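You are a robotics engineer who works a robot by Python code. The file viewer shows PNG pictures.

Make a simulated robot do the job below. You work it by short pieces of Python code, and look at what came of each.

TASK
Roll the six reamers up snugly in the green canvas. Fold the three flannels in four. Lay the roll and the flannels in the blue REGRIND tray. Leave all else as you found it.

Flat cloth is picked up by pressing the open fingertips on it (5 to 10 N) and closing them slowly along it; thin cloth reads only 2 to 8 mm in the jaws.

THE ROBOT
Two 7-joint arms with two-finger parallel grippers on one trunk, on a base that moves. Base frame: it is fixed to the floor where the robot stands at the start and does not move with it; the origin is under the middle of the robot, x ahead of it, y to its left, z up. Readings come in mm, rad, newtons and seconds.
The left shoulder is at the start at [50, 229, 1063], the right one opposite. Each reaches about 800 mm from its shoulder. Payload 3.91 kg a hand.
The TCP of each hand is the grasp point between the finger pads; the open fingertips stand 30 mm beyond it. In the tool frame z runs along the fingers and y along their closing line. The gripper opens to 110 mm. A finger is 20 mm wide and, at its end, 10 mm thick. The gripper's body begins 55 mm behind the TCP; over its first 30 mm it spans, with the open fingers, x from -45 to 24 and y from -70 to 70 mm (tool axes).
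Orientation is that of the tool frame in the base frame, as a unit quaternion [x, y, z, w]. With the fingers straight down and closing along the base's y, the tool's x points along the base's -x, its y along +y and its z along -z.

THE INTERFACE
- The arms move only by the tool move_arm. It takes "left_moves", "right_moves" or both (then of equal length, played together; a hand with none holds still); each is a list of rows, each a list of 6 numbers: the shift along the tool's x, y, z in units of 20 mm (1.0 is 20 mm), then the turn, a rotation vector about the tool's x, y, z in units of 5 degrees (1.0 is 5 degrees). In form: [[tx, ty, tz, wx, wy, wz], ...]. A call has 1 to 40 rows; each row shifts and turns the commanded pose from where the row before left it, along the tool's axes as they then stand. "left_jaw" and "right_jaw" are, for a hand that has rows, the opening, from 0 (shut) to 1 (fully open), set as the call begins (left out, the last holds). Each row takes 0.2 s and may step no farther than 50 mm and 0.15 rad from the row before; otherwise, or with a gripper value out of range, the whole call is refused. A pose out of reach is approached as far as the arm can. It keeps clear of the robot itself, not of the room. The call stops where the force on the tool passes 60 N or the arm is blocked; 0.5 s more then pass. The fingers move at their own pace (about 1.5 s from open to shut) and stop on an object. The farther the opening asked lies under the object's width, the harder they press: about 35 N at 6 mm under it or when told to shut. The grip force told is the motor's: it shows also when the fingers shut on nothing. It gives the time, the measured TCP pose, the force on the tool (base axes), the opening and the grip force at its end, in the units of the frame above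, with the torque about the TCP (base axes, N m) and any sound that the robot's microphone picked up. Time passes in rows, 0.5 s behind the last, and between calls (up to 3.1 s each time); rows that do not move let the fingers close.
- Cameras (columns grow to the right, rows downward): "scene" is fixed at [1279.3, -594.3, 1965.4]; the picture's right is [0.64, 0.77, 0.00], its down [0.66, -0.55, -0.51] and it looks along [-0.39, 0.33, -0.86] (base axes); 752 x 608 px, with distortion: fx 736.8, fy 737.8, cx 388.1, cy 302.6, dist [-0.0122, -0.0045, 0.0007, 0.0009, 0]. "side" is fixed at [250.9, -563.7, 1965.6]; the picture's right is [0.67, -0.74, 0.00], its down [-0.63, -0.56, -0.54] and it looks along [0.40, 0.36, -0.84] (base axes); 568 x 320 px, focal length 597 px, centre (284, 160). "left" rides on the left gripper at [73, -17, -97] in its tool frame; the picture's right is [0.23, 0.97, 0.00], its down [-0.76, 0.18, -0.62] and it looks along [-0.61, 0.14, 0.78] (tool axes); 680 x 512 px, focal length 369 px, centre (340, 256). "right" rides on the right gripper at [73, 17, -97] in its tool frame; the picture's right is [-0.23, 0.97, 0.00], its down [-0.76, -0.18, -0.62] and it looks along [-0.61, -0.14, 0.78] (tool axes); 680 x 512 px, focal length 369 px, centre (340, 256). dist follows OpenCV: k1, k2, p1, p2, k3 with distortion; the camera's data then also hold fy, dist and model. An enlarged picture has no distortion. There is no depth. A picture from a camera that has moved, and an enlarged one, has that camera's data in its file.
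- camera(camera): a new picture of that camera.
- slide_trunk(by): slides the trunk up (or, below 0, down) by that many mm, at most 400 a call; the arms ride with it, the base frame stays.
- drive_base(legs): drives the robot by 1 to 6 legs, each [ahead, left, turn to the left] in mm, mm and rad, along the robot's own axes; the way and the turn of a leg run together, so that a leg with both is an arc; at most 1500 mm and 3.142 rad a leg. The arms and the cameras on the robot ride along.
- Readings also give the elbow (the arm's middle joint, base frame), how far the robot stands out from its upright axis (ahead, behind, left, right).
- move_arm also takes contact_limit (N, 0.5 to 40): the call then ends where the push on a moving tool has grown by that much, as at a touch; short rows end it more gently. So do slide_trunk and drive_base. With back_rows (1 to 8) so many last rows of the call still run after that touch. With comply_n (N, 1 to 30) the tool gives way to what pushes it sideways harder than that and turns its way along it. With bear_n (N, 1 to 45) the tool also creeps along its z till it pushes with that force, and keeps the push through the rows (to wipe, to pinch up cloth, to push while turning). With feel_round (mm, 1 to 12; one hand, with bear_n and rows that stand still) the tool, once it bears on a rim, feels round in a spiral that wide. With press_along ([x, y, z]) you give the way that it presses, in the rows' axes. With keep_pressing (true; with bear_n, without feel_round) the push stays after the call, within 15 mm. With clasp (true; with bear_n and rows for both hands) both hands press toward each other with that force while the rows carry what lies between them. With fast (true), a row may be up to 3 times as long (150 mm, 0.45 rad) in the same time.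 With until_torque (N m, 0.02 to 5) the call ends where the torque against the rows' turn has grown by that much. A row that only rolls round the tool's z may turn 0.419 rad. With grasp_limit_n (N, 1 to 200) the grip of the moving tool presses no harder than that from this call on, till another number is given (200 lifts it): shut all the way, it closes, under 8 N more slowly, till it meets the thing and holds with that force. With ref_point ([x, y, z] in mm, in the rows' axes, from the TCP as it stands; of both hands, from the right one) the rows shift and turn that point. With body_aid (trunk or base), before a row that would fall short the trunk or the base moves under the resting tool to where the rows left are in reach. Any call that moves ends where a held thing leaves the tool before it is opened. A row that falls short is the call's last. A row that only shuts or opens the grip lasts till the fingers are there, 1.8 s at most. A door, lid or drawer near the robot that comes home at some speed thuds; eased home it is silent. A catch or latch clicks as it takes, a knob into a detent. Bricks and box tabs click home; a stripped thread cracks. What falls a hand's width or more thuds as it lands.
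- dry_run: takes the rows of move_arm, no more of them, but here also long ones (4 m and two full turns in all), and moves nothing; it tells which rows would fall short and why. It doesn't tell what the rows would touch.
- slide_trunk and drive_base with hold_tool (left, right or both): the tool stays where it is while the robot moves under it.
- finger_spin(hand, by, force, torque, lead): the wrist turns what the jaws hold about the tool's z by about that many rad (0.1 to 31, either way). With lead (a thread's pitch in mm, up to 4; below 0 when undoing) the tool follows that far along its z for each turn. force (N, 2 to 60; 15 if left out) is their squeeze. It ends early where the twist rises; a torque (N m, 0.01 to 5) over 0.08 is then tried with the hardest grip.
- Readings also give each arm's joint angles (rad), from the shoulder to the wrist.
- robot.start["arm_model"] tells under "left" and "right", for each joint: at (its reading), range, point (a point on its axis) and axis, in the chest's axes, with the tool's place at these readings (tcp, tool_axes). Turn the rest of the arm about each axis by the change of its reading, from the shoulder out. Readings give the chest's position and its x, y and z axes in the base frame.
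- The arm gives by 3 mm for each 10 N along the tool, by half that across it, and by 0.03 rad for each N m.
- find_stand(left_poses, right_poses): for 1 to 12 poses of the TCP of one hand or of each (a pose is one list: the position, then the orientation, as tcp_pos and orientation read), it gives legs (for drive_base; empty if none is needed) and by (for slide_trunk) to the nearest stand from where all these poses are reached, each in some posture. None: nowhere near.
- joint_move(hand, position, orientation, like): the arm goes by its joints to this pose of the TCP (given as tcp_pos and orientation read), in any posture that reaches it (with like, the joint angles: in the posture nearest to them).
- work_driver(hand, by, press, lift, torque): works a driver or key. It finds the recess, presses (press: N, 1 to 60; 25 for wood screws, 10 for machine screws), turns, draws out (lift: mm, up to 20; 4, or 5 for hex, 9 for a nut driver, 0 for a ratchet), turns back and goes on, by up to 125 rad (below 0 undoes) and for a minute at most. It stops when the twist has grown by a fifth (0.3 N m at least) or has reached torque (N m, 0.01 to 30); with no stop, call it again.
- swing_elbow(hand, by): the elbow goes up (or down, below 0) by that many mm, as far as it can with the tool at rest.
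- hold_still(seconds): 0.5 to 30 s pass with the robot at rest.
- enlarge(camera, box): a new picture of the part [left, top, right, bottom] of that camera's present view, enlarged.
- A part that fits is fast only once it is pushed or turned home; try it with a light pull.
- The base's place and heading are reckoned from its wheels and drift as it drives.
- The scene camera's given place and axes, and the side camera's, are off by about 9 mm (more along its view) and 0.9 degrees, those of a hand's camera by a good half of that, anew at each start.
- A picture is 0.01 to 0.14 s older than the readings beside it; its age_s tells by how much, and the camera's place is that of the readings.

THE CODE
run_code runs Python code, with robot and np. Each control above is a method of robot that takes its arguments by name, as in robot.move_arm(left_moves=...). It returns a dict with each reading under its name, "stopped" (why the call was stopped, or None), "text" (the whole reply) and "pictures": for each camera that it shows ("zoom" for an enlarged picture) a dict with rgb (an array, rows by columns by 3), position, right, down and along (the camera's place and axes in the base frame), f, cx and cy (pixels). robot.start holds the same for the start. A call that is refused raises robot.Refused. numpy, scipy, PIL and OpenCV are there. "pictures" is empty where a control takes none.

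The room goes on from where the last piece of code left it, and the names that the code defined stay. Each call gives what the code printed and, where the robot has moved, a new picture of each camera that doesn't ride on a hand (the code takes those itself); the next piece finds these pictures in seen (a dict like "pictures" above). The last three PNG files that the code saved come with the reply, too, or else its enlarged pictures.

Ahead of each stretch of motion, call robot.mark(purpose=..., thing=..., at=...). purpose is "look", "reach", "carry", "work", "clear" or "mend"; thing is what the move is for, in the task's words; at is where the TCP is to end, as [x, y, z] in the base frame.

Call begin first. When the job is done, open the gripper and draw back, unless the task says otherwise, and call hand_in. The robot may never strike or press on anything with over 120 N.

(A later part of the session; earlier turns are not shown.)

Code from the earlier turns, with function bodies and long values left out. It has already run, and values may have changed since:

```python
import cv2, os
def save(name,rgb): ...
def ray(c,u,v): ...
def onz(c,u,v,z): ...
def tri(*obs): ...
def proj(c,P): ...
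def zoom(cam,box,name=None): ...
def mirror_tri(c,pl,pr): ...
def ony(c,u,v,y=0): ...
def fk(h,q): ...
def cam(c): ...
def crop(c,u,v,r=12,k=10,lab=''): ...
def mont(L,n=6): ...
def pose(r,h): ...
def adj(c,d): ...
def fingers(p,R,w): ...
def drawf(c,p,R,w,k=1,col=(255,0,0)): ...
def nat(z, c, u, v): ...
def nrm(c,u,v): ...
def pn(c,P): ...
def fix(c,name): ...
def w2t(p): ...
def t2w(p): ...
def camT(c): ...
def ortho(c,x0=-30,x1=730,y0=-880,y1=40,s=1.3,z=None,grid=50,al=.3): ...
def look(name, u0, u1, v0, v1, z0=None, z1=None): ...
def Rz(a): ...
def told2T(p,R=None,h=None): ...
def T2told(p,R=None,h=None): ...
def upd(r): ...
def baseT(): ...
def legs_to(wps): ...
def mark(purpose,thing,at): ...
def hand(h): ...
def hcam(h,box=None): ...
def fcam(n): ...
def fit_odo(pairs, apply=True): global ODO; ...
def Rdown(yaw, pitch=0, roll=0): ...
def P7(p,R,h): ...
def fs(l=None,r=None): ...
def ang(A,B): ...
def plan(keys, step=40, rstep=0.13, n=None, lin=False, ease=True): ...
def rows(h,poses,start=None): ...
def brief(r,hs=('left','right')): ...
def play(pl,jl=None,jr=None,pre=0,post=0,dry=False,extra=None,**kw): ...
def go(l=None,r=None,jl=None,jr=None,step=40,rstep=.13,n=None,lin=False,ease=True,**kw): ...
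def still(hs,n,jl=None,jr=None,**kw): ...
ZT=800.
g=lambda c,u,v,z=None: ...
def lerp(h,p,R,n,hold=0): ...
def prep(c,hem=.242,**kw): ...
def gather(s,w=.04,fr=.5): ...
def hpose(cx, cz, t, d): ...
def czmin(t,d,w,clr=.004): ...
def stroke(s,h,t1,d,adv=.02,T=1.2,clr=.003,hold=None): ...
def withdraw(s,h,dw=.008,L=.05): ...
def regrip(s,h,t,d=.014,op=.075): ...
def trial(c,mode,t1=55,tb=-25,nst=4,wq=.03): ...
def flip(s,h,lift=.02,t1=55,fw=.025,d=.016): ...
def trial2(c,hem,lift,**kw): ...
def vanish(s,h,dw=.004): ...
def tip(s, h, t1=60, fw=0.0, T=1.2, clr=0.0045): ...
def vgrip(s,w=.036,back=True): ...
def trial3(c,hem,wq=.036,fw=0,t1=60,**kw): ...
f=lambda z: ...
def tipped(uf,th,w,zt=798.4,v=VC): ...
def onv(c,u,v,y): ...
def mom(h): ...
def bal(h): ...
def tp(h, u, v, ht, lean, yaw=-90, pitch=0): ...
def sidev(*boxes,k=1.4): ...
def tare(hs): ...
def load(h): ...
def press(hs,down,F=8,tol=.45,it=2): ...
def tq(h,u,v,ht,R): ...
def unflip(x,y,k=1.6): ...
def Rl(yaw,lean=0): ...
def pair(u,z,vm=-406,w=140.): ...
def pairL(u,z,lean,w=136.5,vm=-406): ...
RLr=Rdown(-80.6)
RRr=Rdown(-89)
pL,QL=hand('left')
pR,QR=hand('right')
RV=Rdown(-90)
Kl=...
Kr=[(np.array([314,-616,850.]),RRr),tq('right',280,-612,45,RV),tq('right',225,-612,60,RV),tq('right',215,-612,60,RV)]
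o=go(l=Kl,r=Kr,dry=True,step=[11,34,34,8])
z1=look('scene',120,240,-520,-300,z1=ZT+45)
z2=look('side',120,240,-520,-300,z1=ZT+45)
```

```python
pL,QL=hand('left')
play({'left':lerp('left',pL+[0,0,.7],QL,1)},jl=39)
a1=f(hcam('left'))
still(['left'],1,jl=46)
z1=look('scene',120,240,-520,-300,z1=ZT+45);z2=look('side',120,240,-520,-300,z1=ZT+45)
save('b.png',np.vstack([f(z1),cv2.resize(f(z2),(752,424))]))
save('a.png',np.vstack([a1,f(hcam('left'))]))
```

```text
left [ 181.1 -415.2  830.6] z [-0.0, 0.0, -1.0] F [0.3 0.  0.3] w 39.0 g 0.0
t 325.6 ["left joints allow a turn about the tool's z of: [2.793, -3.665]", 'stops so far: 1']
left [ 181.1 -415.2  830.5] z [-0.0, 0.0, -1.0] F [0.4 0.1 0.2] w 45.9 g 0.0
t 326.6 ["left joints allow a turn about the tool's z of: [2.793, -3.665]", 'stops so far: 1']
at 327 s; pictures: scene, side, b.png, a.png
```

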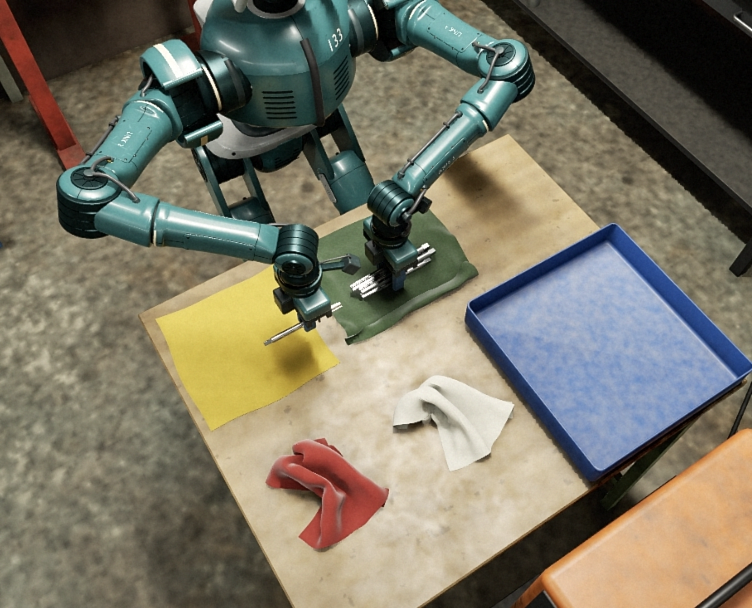

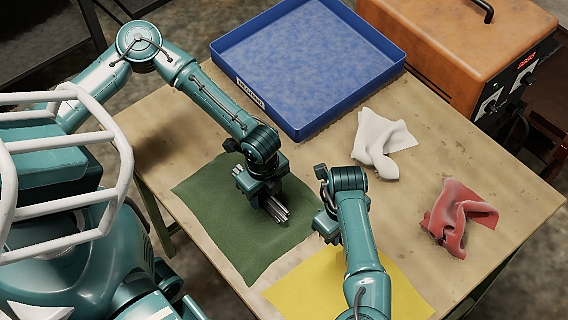

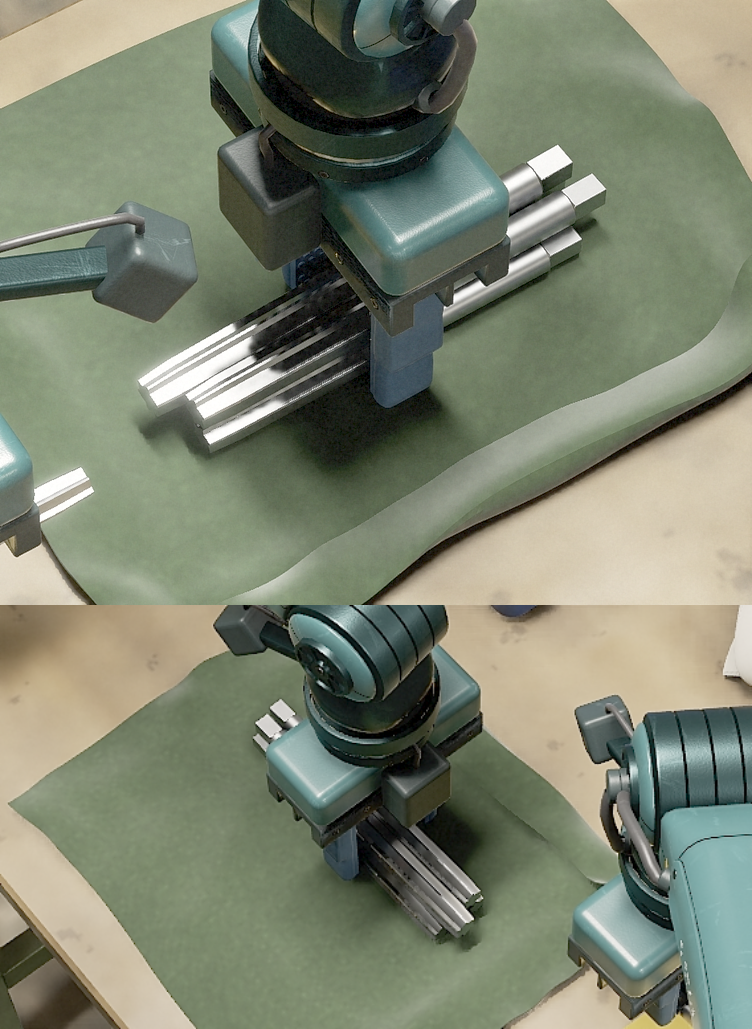

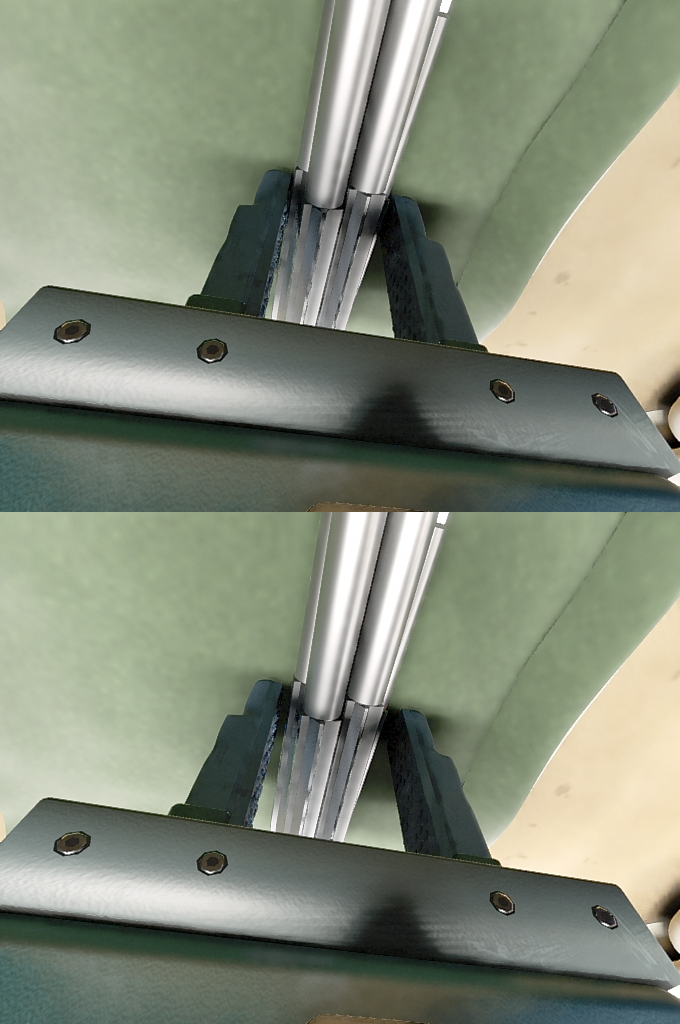

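```python
Kl=[tq('left',181,-415,42,RV),tq('left',215,-310,62,Rdown(-60)),tq('left',240,-225,62,Rdown(-20)),tq('left',242,-210,62,Rdown(-10))]
Kr=[tq('right',212,-610,60,RV),tq('right',195,-520,60,RV),tq('right',182,-420,54,RV),tq('right',180.5,-401,44,RV)]
o=go(l=Kl,r=Kr,dry=True,step=[18,40,40,14],rstep=.145)
if 'every row' in o['text']:
    mark('mend','reamer',Kr[-1][0])
    go(l=Kl,r=Kr,step=[18,40,40,14],rstep=.145)
z1=look('scene',140,220,-510,-310,z1=ZT+55);z2=look('side',140,220,-510,-310,z1=ZT+55)
save('b.png',np.vstack([f(z1),cv2.resize(f(z2),(752,424))]))
cr=hcam('right');save('a.png',f(cr))
save('c.png',f({'rgb':ortho(cr,140,225,-440,-300,6,ZT+3+20,grid=10,al=.25)}))
```

```text
15 rows: every row is in reach
left [ 241.3 -210.8  890.9] z [-0.0, 0.0, -1.0] F [ 0.6 -0.1  0.4] w 45.9 g 0.0
right [ 181.3 -400.7  877.5] z [0.0, 0.0, -1.0] F [ 0.  0. -1.] w 11.4 g 36.0
t 330.2 ["left joints allow a turn about the tool's z of: [3.665, -2.443]", "right joints allow a turn about the tool's z of: [3.665, -2.793]", 'stops so far: 1']
at 330 s; pictures: scene, side, b.png, a.png, c.png
```

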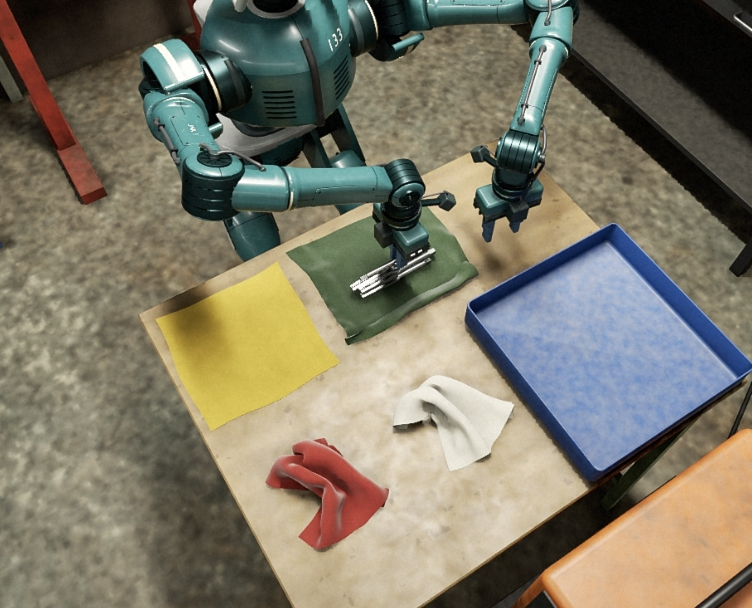

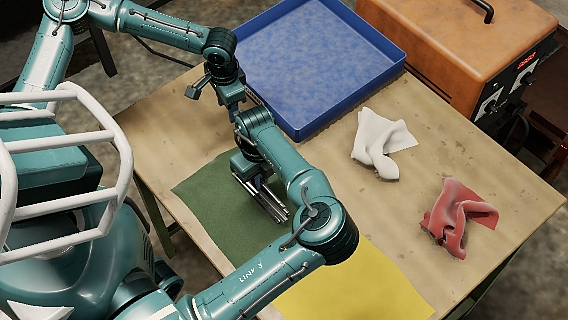

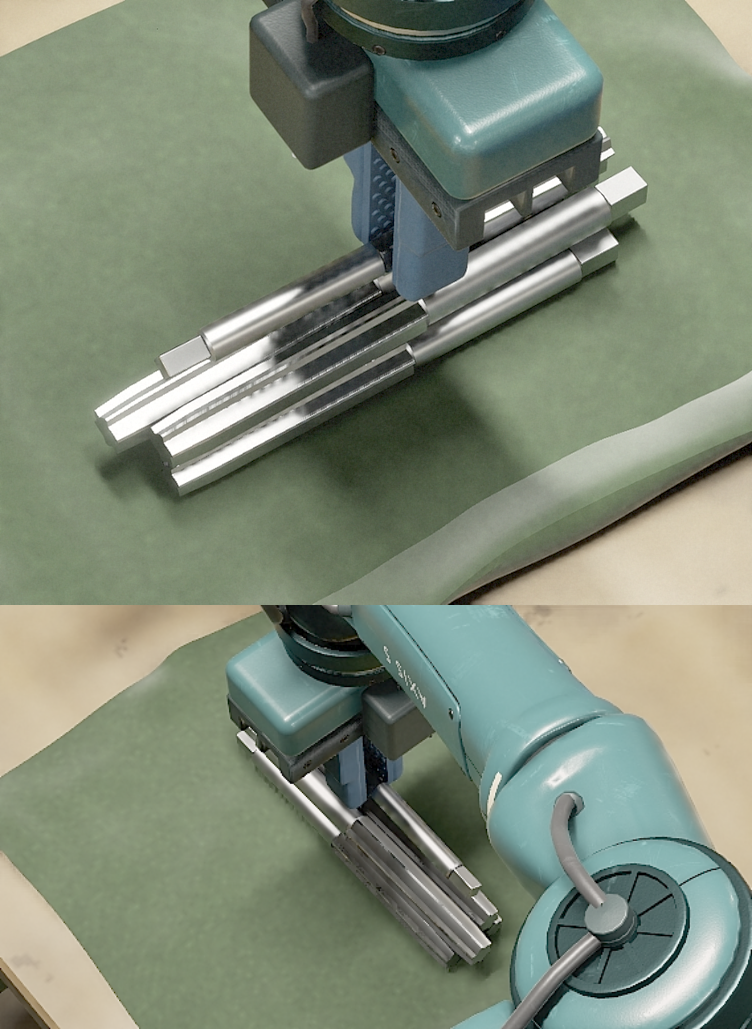

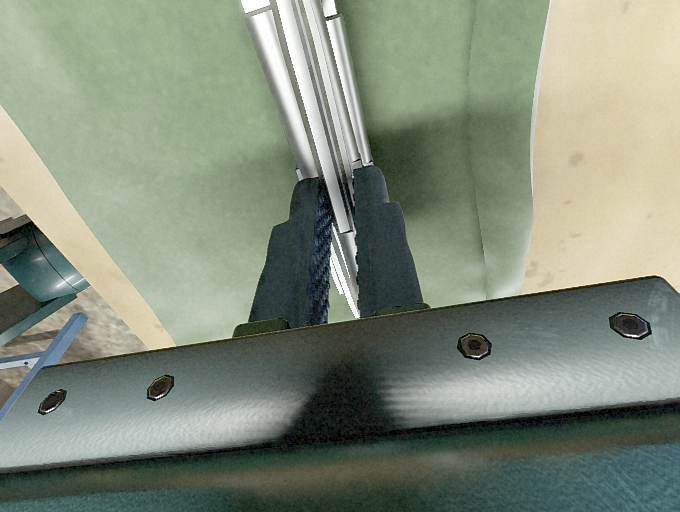

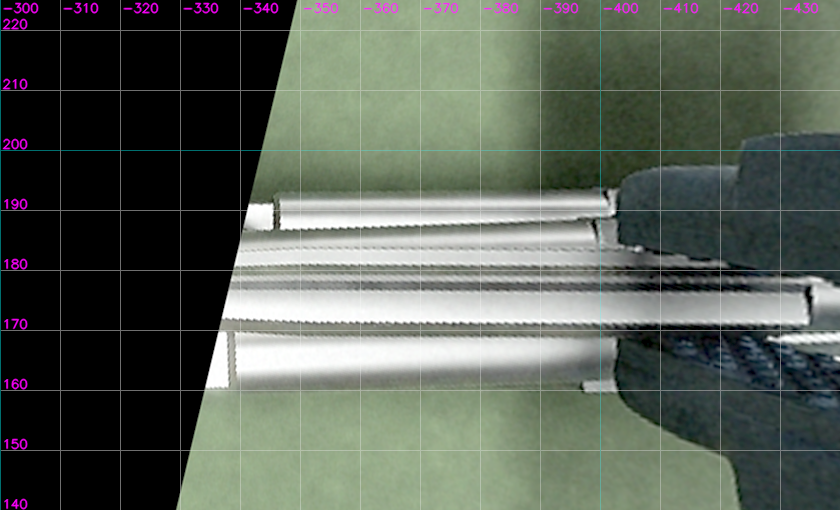

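```python
R6=Rdown(-88.7)
mark('mend','reamer',tq('right',175.5,-401,25,R6)[0])
go(r=[tq('right',176,-401,35,R6),tq('right',175.5,-401,22,R6)],step=[6,4],contact_limit=1.2)
z1=look('scene',140,220,-510,-310,z1=ZT+55);z2=look('side',140,220,-510,-310,z1=ZT+55)
save('b.png',np.vstack([f(z1),cv2.resize(f(z2),(752,424))]))
```

```text
right [ 175.5 -400.9  859.3] z [0.0, 0.0, -1.0] F [ 0.4 -0.1  0.6] w 11.4 g 34.5
t 332.0 ["right joints allow a turn about the tool's z of: [3.665, -2.793]", 'stops so far: 1', "stopped in row 6 (right hand): the force on the tool changed by as much as was asked; the commanded pose now lies on the row's line, as far along as the tool got"]
at 332 s; pictures: scene, side, b.png
```

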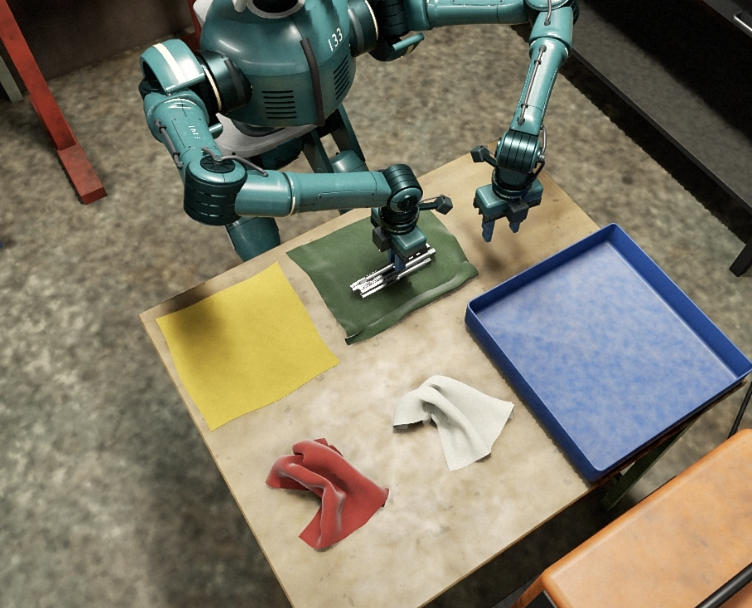

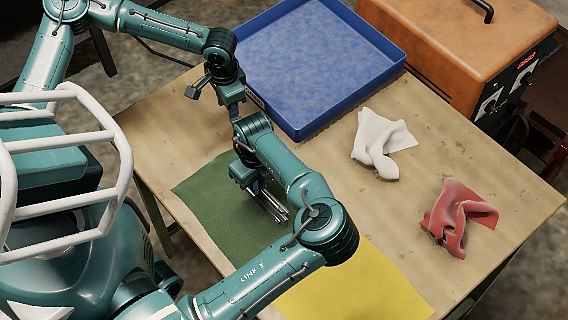

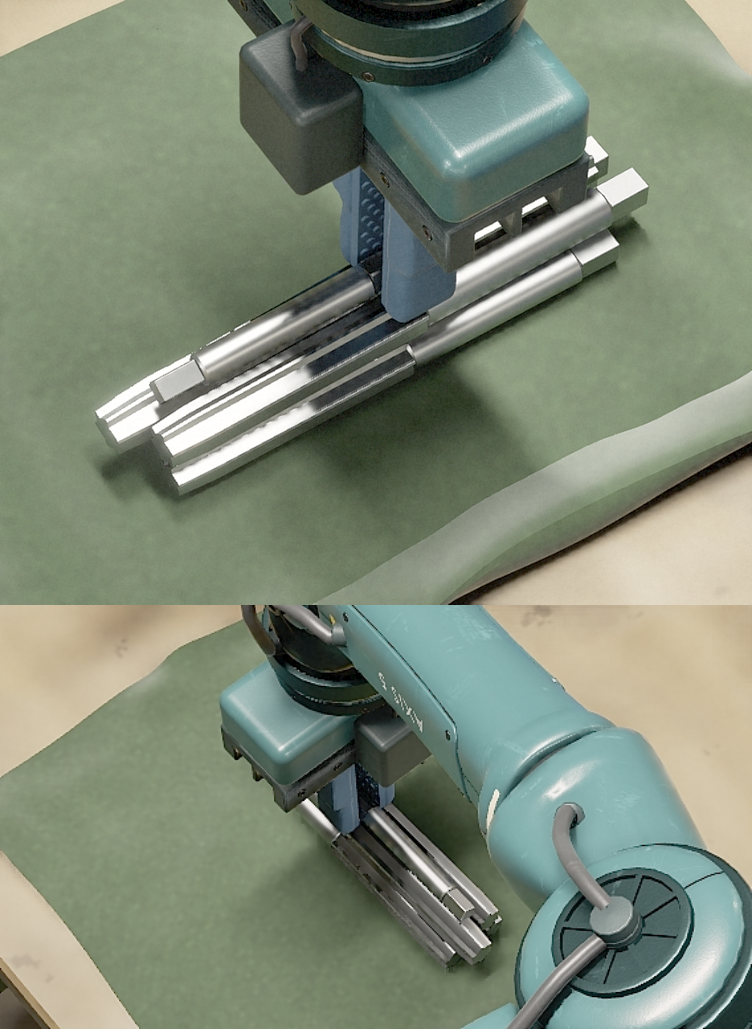

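```python
pR,QR=hand('right')
play({'right':lerp('right',pR+[0,0,1.3],QR,1)})
R0_=Rdown(0)
Kr=[(pR+[0,0,12],QR),tq('right',190,-425,66,Rdown(-78)),tq('right',235,-520,62,Rdown(-30)),tq('right',254,-548,45,R0_)]
Kl=[tq('left',242,-212,62,Rdown(-9)),tq('left',242,-218,60,Rdown(-7)),tq('left',242,-258,54,Rdown(-3)),tq('left',240,-276,45,R0_)]
pl=plan({'left':Kl,'right':Kr},step=[8,24,40,24],rstep=.145)
pl={'left':[hand('left')]+pl['left'],'right':[hand('right')]+pl['right']}
o=play(pl,dry=True)
if 'every row' in o['text']:
    mark('reach','green canvas',Kr[-1][0])
    play(pl,jr=19,jl=40)
cl=hcam('left');cr=hcam('right');save('a.png',np.vstack([f(cl),f(cr)]))
z1=look('scene',140,290,-580,-240,z1=ZT+45);z2=look('side',140,290,-580,-240,z1=ZT+45)
save('b.png',np.vstack([f(z1),cv2.resize(f(z2),(752,424))]))
```

```text
right [ 175.5 -401.   860.1] z [0.0, 0.0, -1.0] F [-0.3 -0.  -0.8] w 11.4 g 35.0
t 332.4 ["right joints allow a turn about the tool's z of: [3.665, -2.793]", 'stops so far: 1']
16 rows: every row is in reach
left [ 240.2 -275.7  873.6] z [0.0, 0.0, -1.0] F [ 0.6 -0.1  0. ] w 39.9 g 0.1
right [ 254.7 -548.1  877.6] z [-0.0, 0.01, -1.0] F [0.  0.  0.1] w 19.2 g 0.1
t 336.7 ["left joints allow a turn about the tool's z of: [4.014, -2.269]", "right joints allow a turn about the tool's z of: [5.411, -0.873]", 'stops so far: 1']
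at 337 s; pictures: scene, side, a.png, b.png
```

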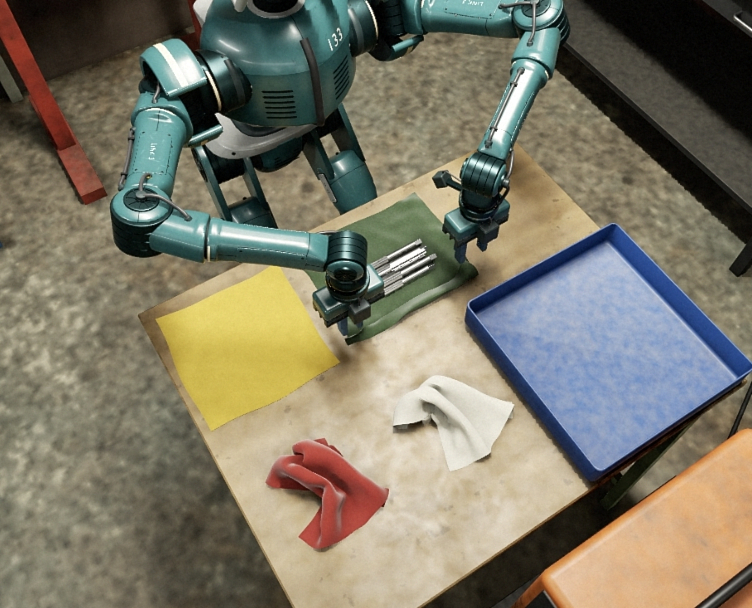

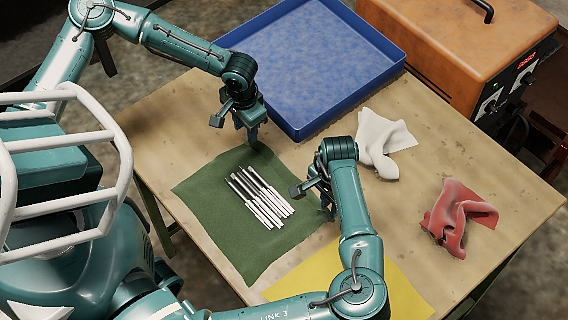

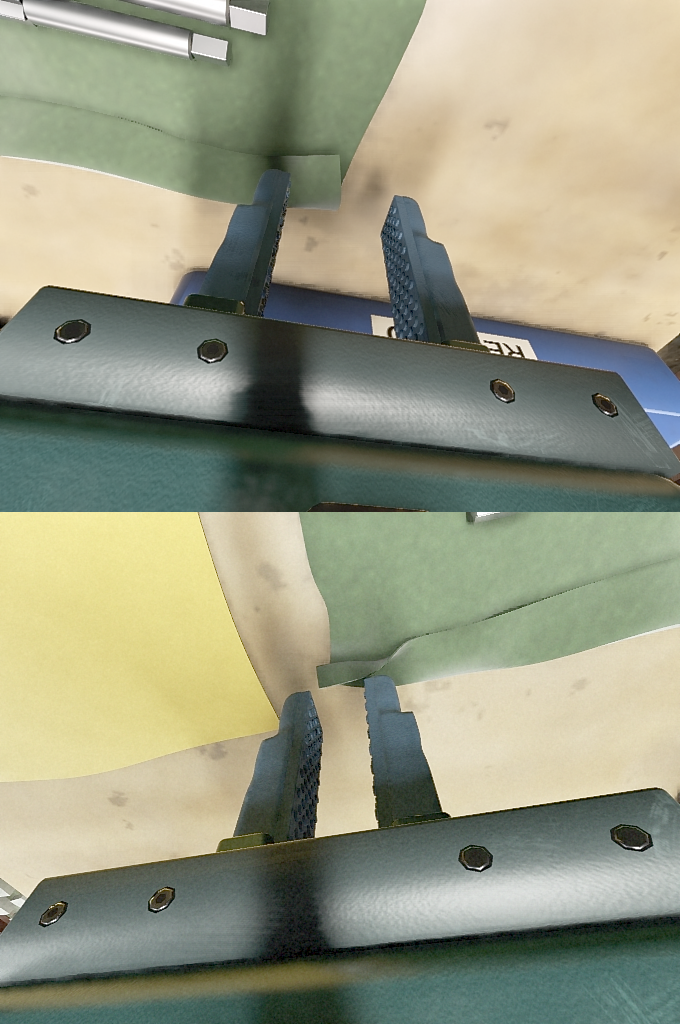

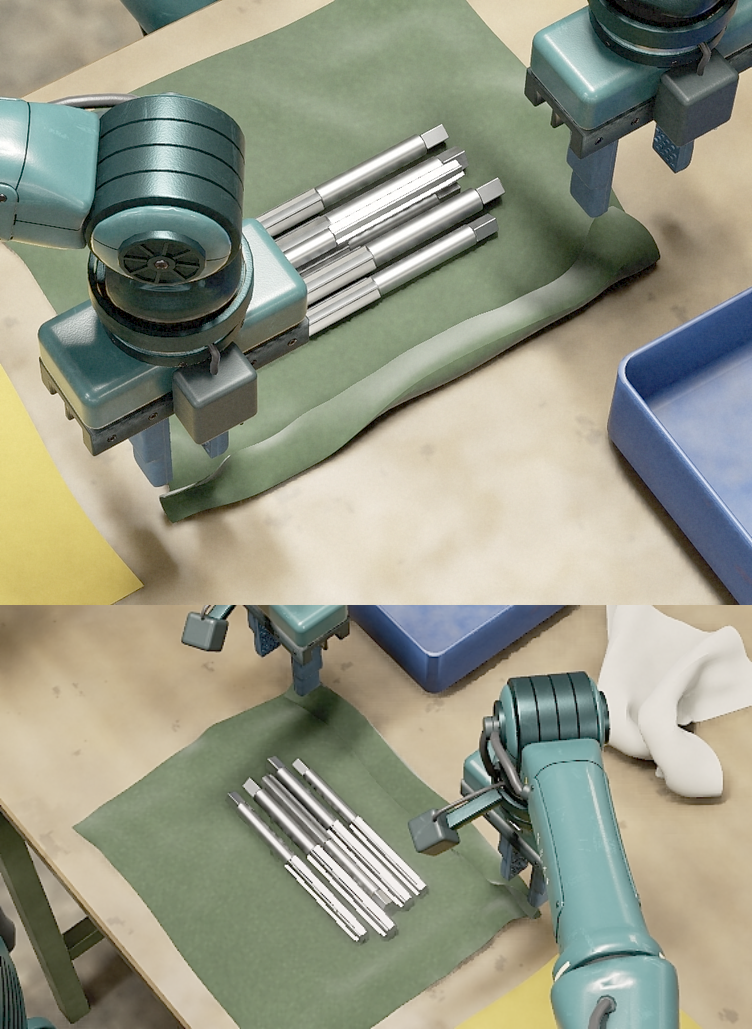

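```python
z2=look('side',120,240,-510,-310,z1=ZT+25);z1=look('scene',120,240,-440,-310,z1=ZT+25)
save('a.png',np.vstack([f({'rgb':ortho(z,120,240,-520,-300,4,ZT+8,grid=20,al=.2)}) for z in(z2,z1)]))
zl=hcam('left',[200,100,420,260]);zr=hcam('right',[260,80,460,230]);save('b.png',np.vstack([f(zl),f(zr)]))
```

```text
at 337 s; pictures: a.png, b.png
```

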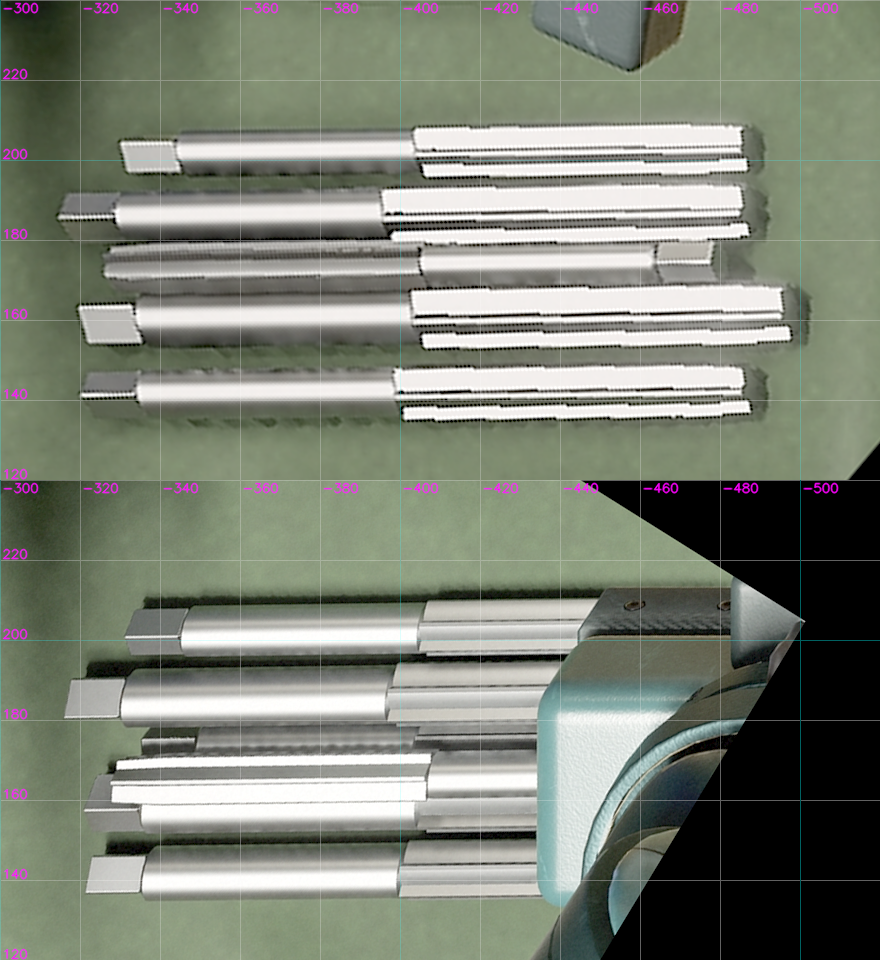

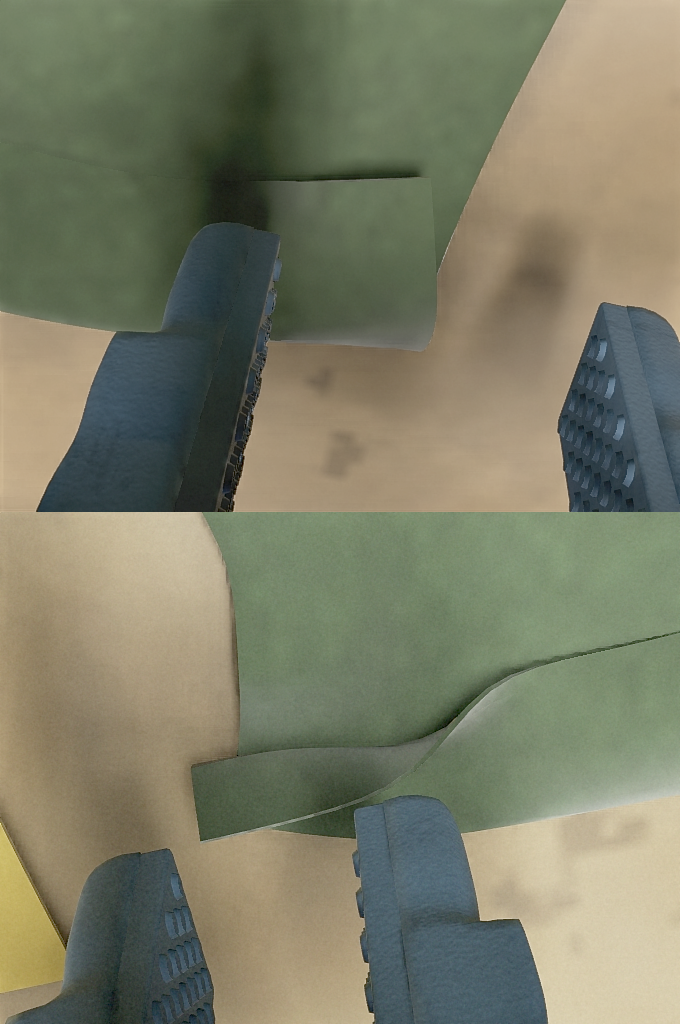

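```python
Kl=[tq('left',205,-350,56,Rdown(-50)),tq('left',178,-404,40,RV),tq('left',177,-408,3,RV)]
Kr=[tq('right',254,-556,47,R0_),tq('right',254,-566,48,R0_),tq('right',254,-566,48,R0_)]
o=go(l=Kl,r=Kr,dry=True,step=[40,30,13],rstep=.145)
if 'every row' in o['text']:
    mark('work','reamers',Kl[-1][0])
    go(l=Kl,r=Kr,step=[40,30,13],rstep=.145,jl=94,jr=34)
    pL,QL=hand('left')
    play({'left':lerp('left',pL+[4,0,0],QL,3)},jl=40)
z1=look('scene',140,220,-510,-310,z1=ZT+55);z2=look('side',140,220,-510,-310,z1=ZT+55)
save('b.png',np.vstack([f(z1),cv2.resize(f(z2),(752,424))]))
save('a.png',f(hcam('left')))
```

```text
16 rows: every row is in reach
left [ 176.3 -408.2  831.8] z [0.0, 0.0, -1.0] F [0.3 0.  0.4] w 94.5 g 0.1
right [ 253.5 -565.6  880.3] z [0.0, 0.0, -1.0] F [-0.1 -0.2  0.2] w 34.2 g 0.0
t 340.3 ["left joints allow a turn about the tool's z of: [2.793, -3.665]", "right joints allow a turn about the tool's z of: [5.411, -0.698]", 'stops so far: 1']
left [ 180.2 -408.   831.6] z [-0.0, -0.0, -1.0] F [ 0.   0.  -0.5] w 41.1 g 2.6
t 341.2 ["left joints allow a turn about the tool's z of: [2.793, -3.665]", 'stops so far: 1']
at 343 s; pictures: scene, side, b.png, a.png
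```

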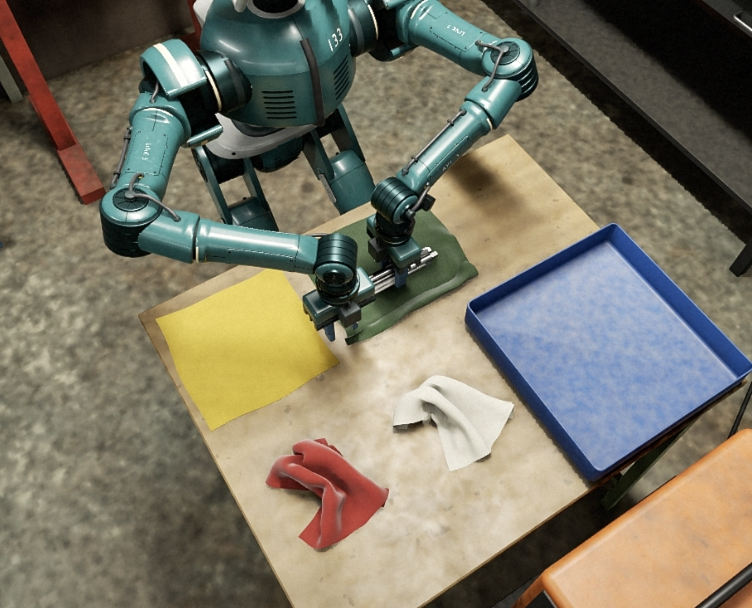

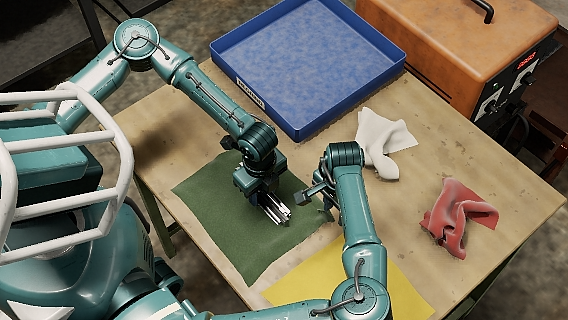

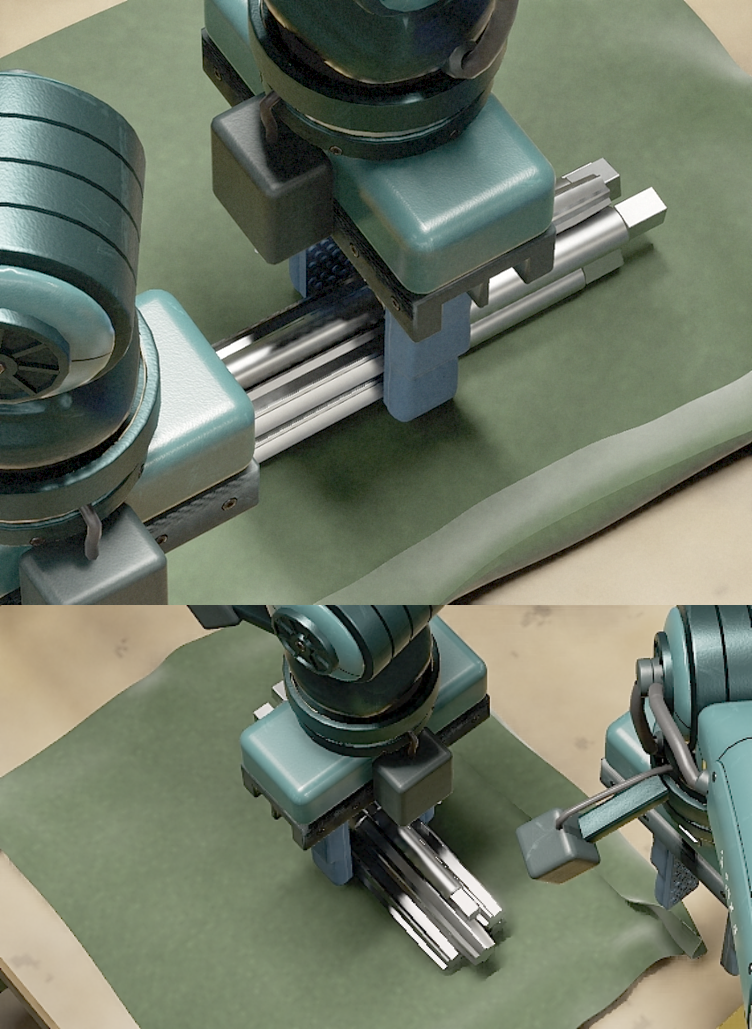

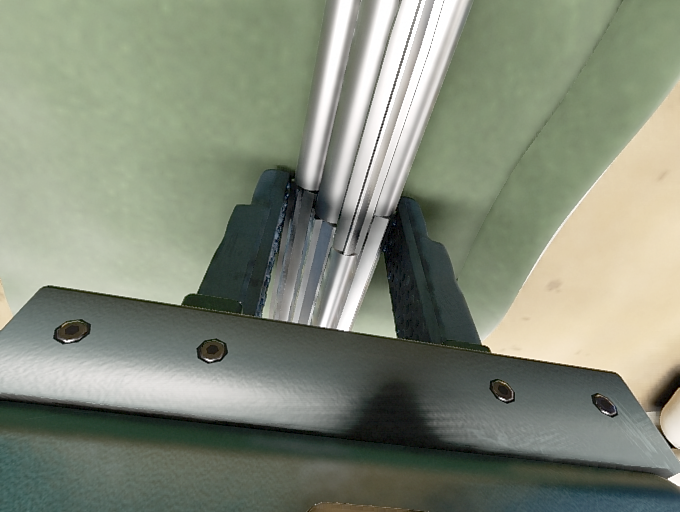

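```python
pL,QL=hand('left');ims=[]
for w_ in (46,51,55):
    play({'left':lerp('left',pL+[-(w_-41)/2+.3,0,0],QL,1)},jl=w_)
    ims.append(f(hcam('left'))[0:340,200:540])
z1=look('scene',140,220,-510,-310,z1=ZT+55);z2=look('side',140,220,-510,-310,z1=ZT+55)
save('b.png',np.vstack([f(z1),cv2.resize(f(z2),(752,424))]))
save('a.png',np.hstack(ims))
```

```text
left [ 178.2 -407.8  832. ] z [0.0, -0.0, -1.0] F [1.4 0.2 0.4] w 45.9 g 0.0
t 344.3 ["left joints allow a turn about the tool's z of: [2.793, -3.665]", 'stops so far: 1']
left [ 175.6 -407.8  832. ] z [-0.01, -0.0, -1.0] F [ 0.7 -0.4  0.2] w 51.9 g 3.2
t 345.1 ["left joints allow a turn about the tool's z of: [2.793, -3.665]", 'stops so far: 1']
left [ 174.2 -408.3  831.1] z [0.0, -0.0, -1.0] F [ 1.   0.  -0.2] w 54.9 g 0.2
t 346.2 ["left joints allow a turn about the tool's z of: [2.793, -3.665]", 'stops so far: 1']
at 346 s; pictures: scene, side, b.png, a.png
```

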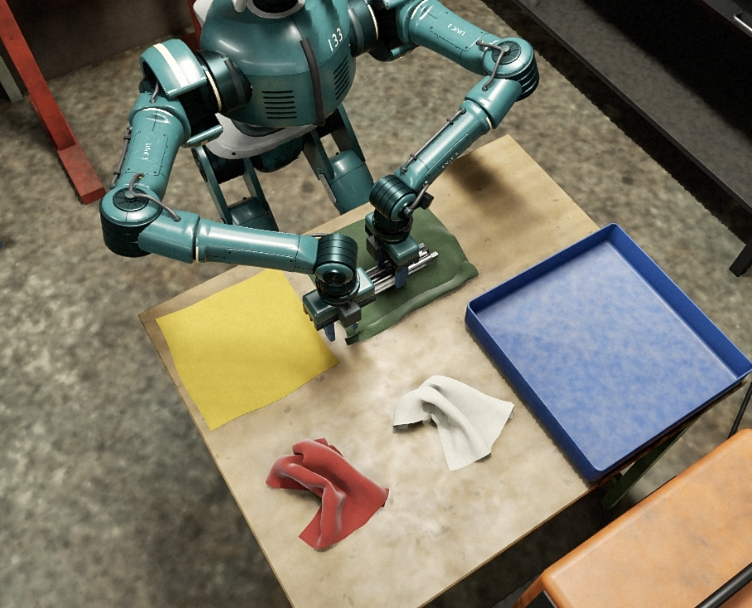

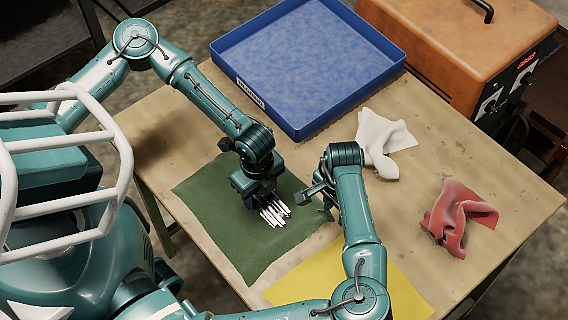

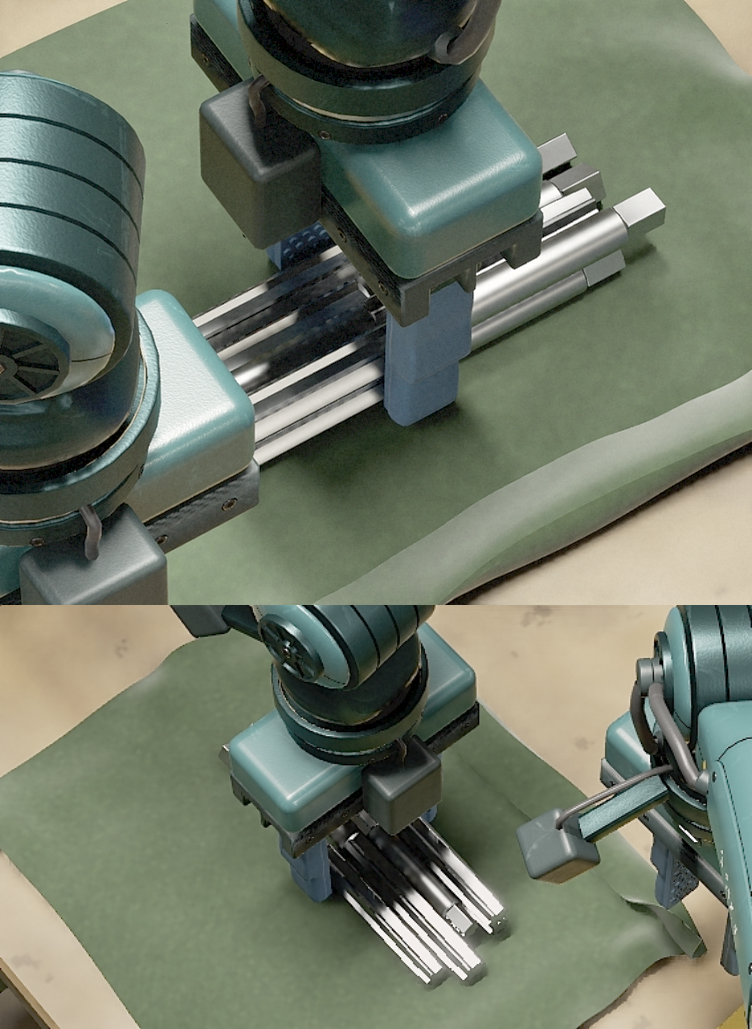

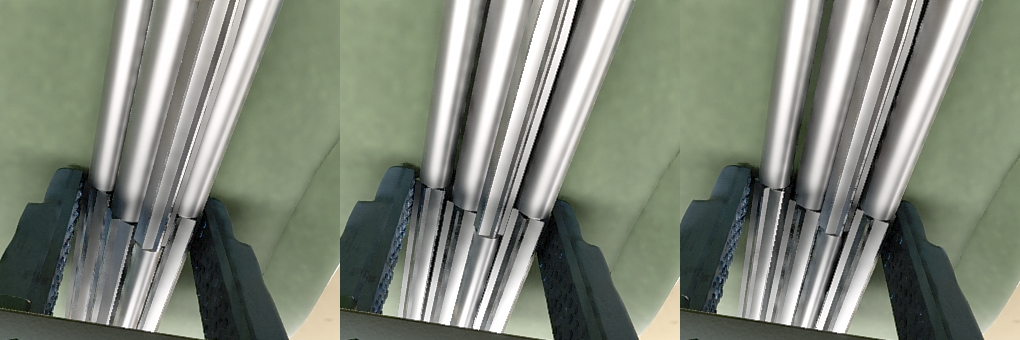

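```python
cl=hcam('left',[230,0,490,260]);save('a.png',f(cl))
z1=look('scene',150,210,-360,-310,z1=ZT+35);z2=look('side',150,210,-505,-460,z1=ZT+35)
save('b.png',np.vstack([f(z1),cv2.resize(f(z2),(752,424))]))
```

```text
at 346 s; pictures: a.png, b.png
```

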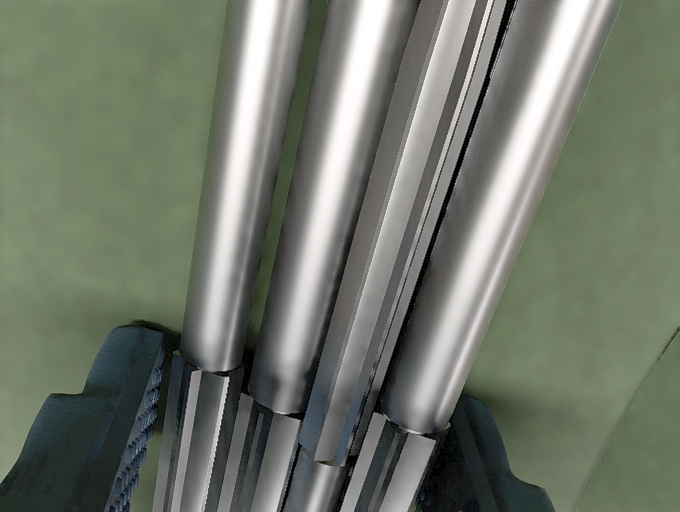

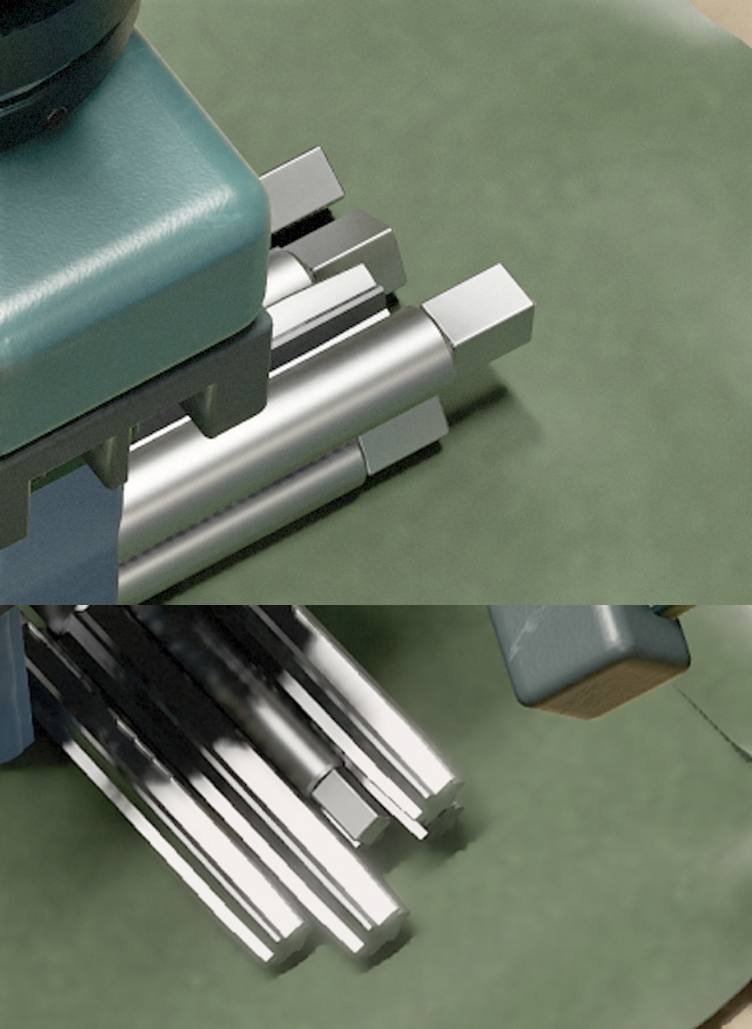

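```python
pL,QL=hand('left')
pl={'left':[(pL+d,QL) for d in ([-.5,0,4],[-1.2,0,9],[-3,0,13],[-5.5,0,17],[-6,0,24],[-6,0,36])]}
rest=plan({'left':[tq('left',185,-385,58,Rdown(-75)),tq('left',225,-300,58,Rdown(-25)),tq('left',240,-281,45,R0_)]},step=36,rstep=.145)
mark('clear','reamers',pl['left'][-1][0])
play(pl)
z1=look('scene',130,220,-510,-310,z1=ZT+55);z2=look('side',130,220,-510,-310,z1=ZT+55)
save('b.png',np.vstack([f(z1),cv2.resize(f(z2),(752,424))]))
cl=hcam('left');save('a.png',f(cl))
```

```text
left [ 167.3 -408.6  867.8] z [-0.0, -0.01, -1.0] F [ 0.3 -0.1  0.3] w 54.9 g 0.0
t 348.1 ["left joints allow a turn about the tool's z of: [2.793, -3.665]", 'stops so far: 1']
at 348 s; pictures: scene, side, b.png, a.png
```

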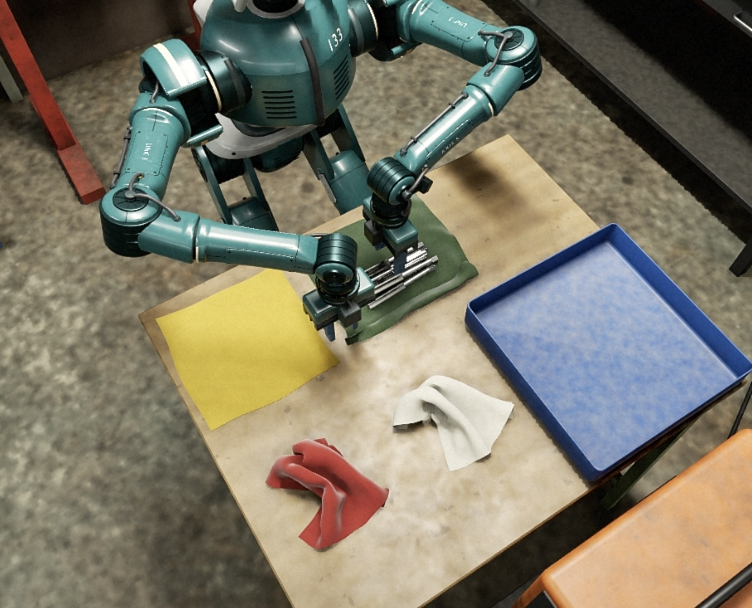

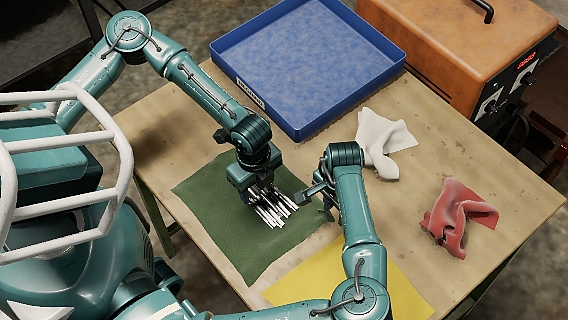

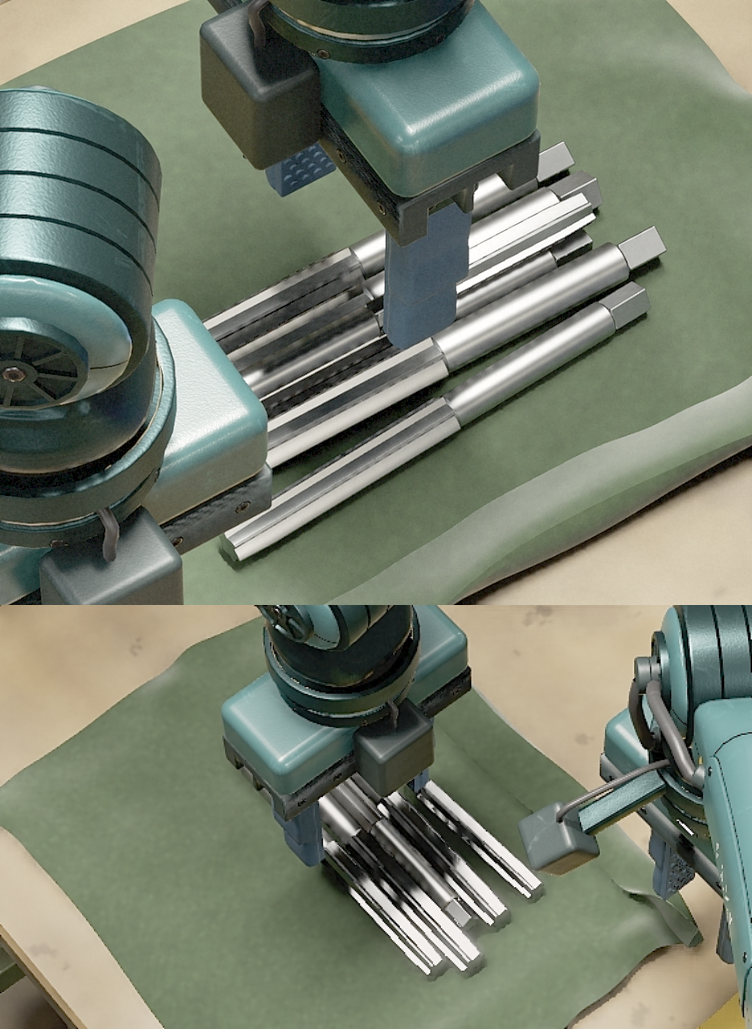

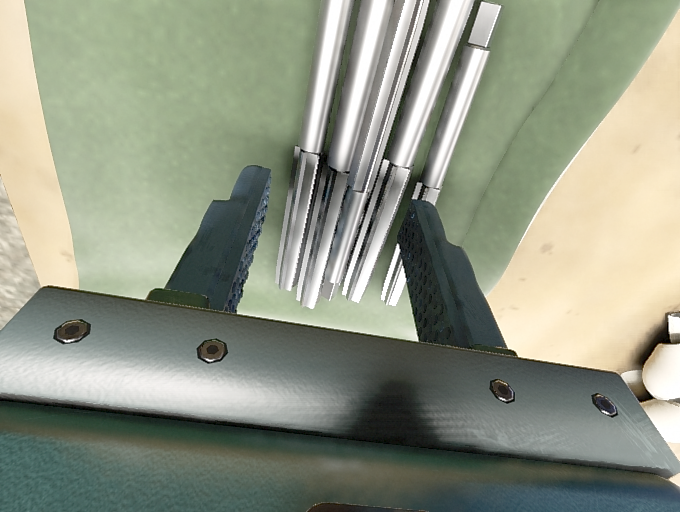

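```python
save('a.png',np.vstack([f({'rgb':ortho(cl,135,245,-500,-320,5,ZT-1+8,grid=10,al=.2)})]))
z2=look('side',130,240,-510,-400,z1=ZT+25);save('b.png',f({'rgb':ortho(z2,135,245,-510,-380,5,ZT+8,grid=10,al=.2)}))
```

```text
at 348 s; pictures: a.png, b.png
```

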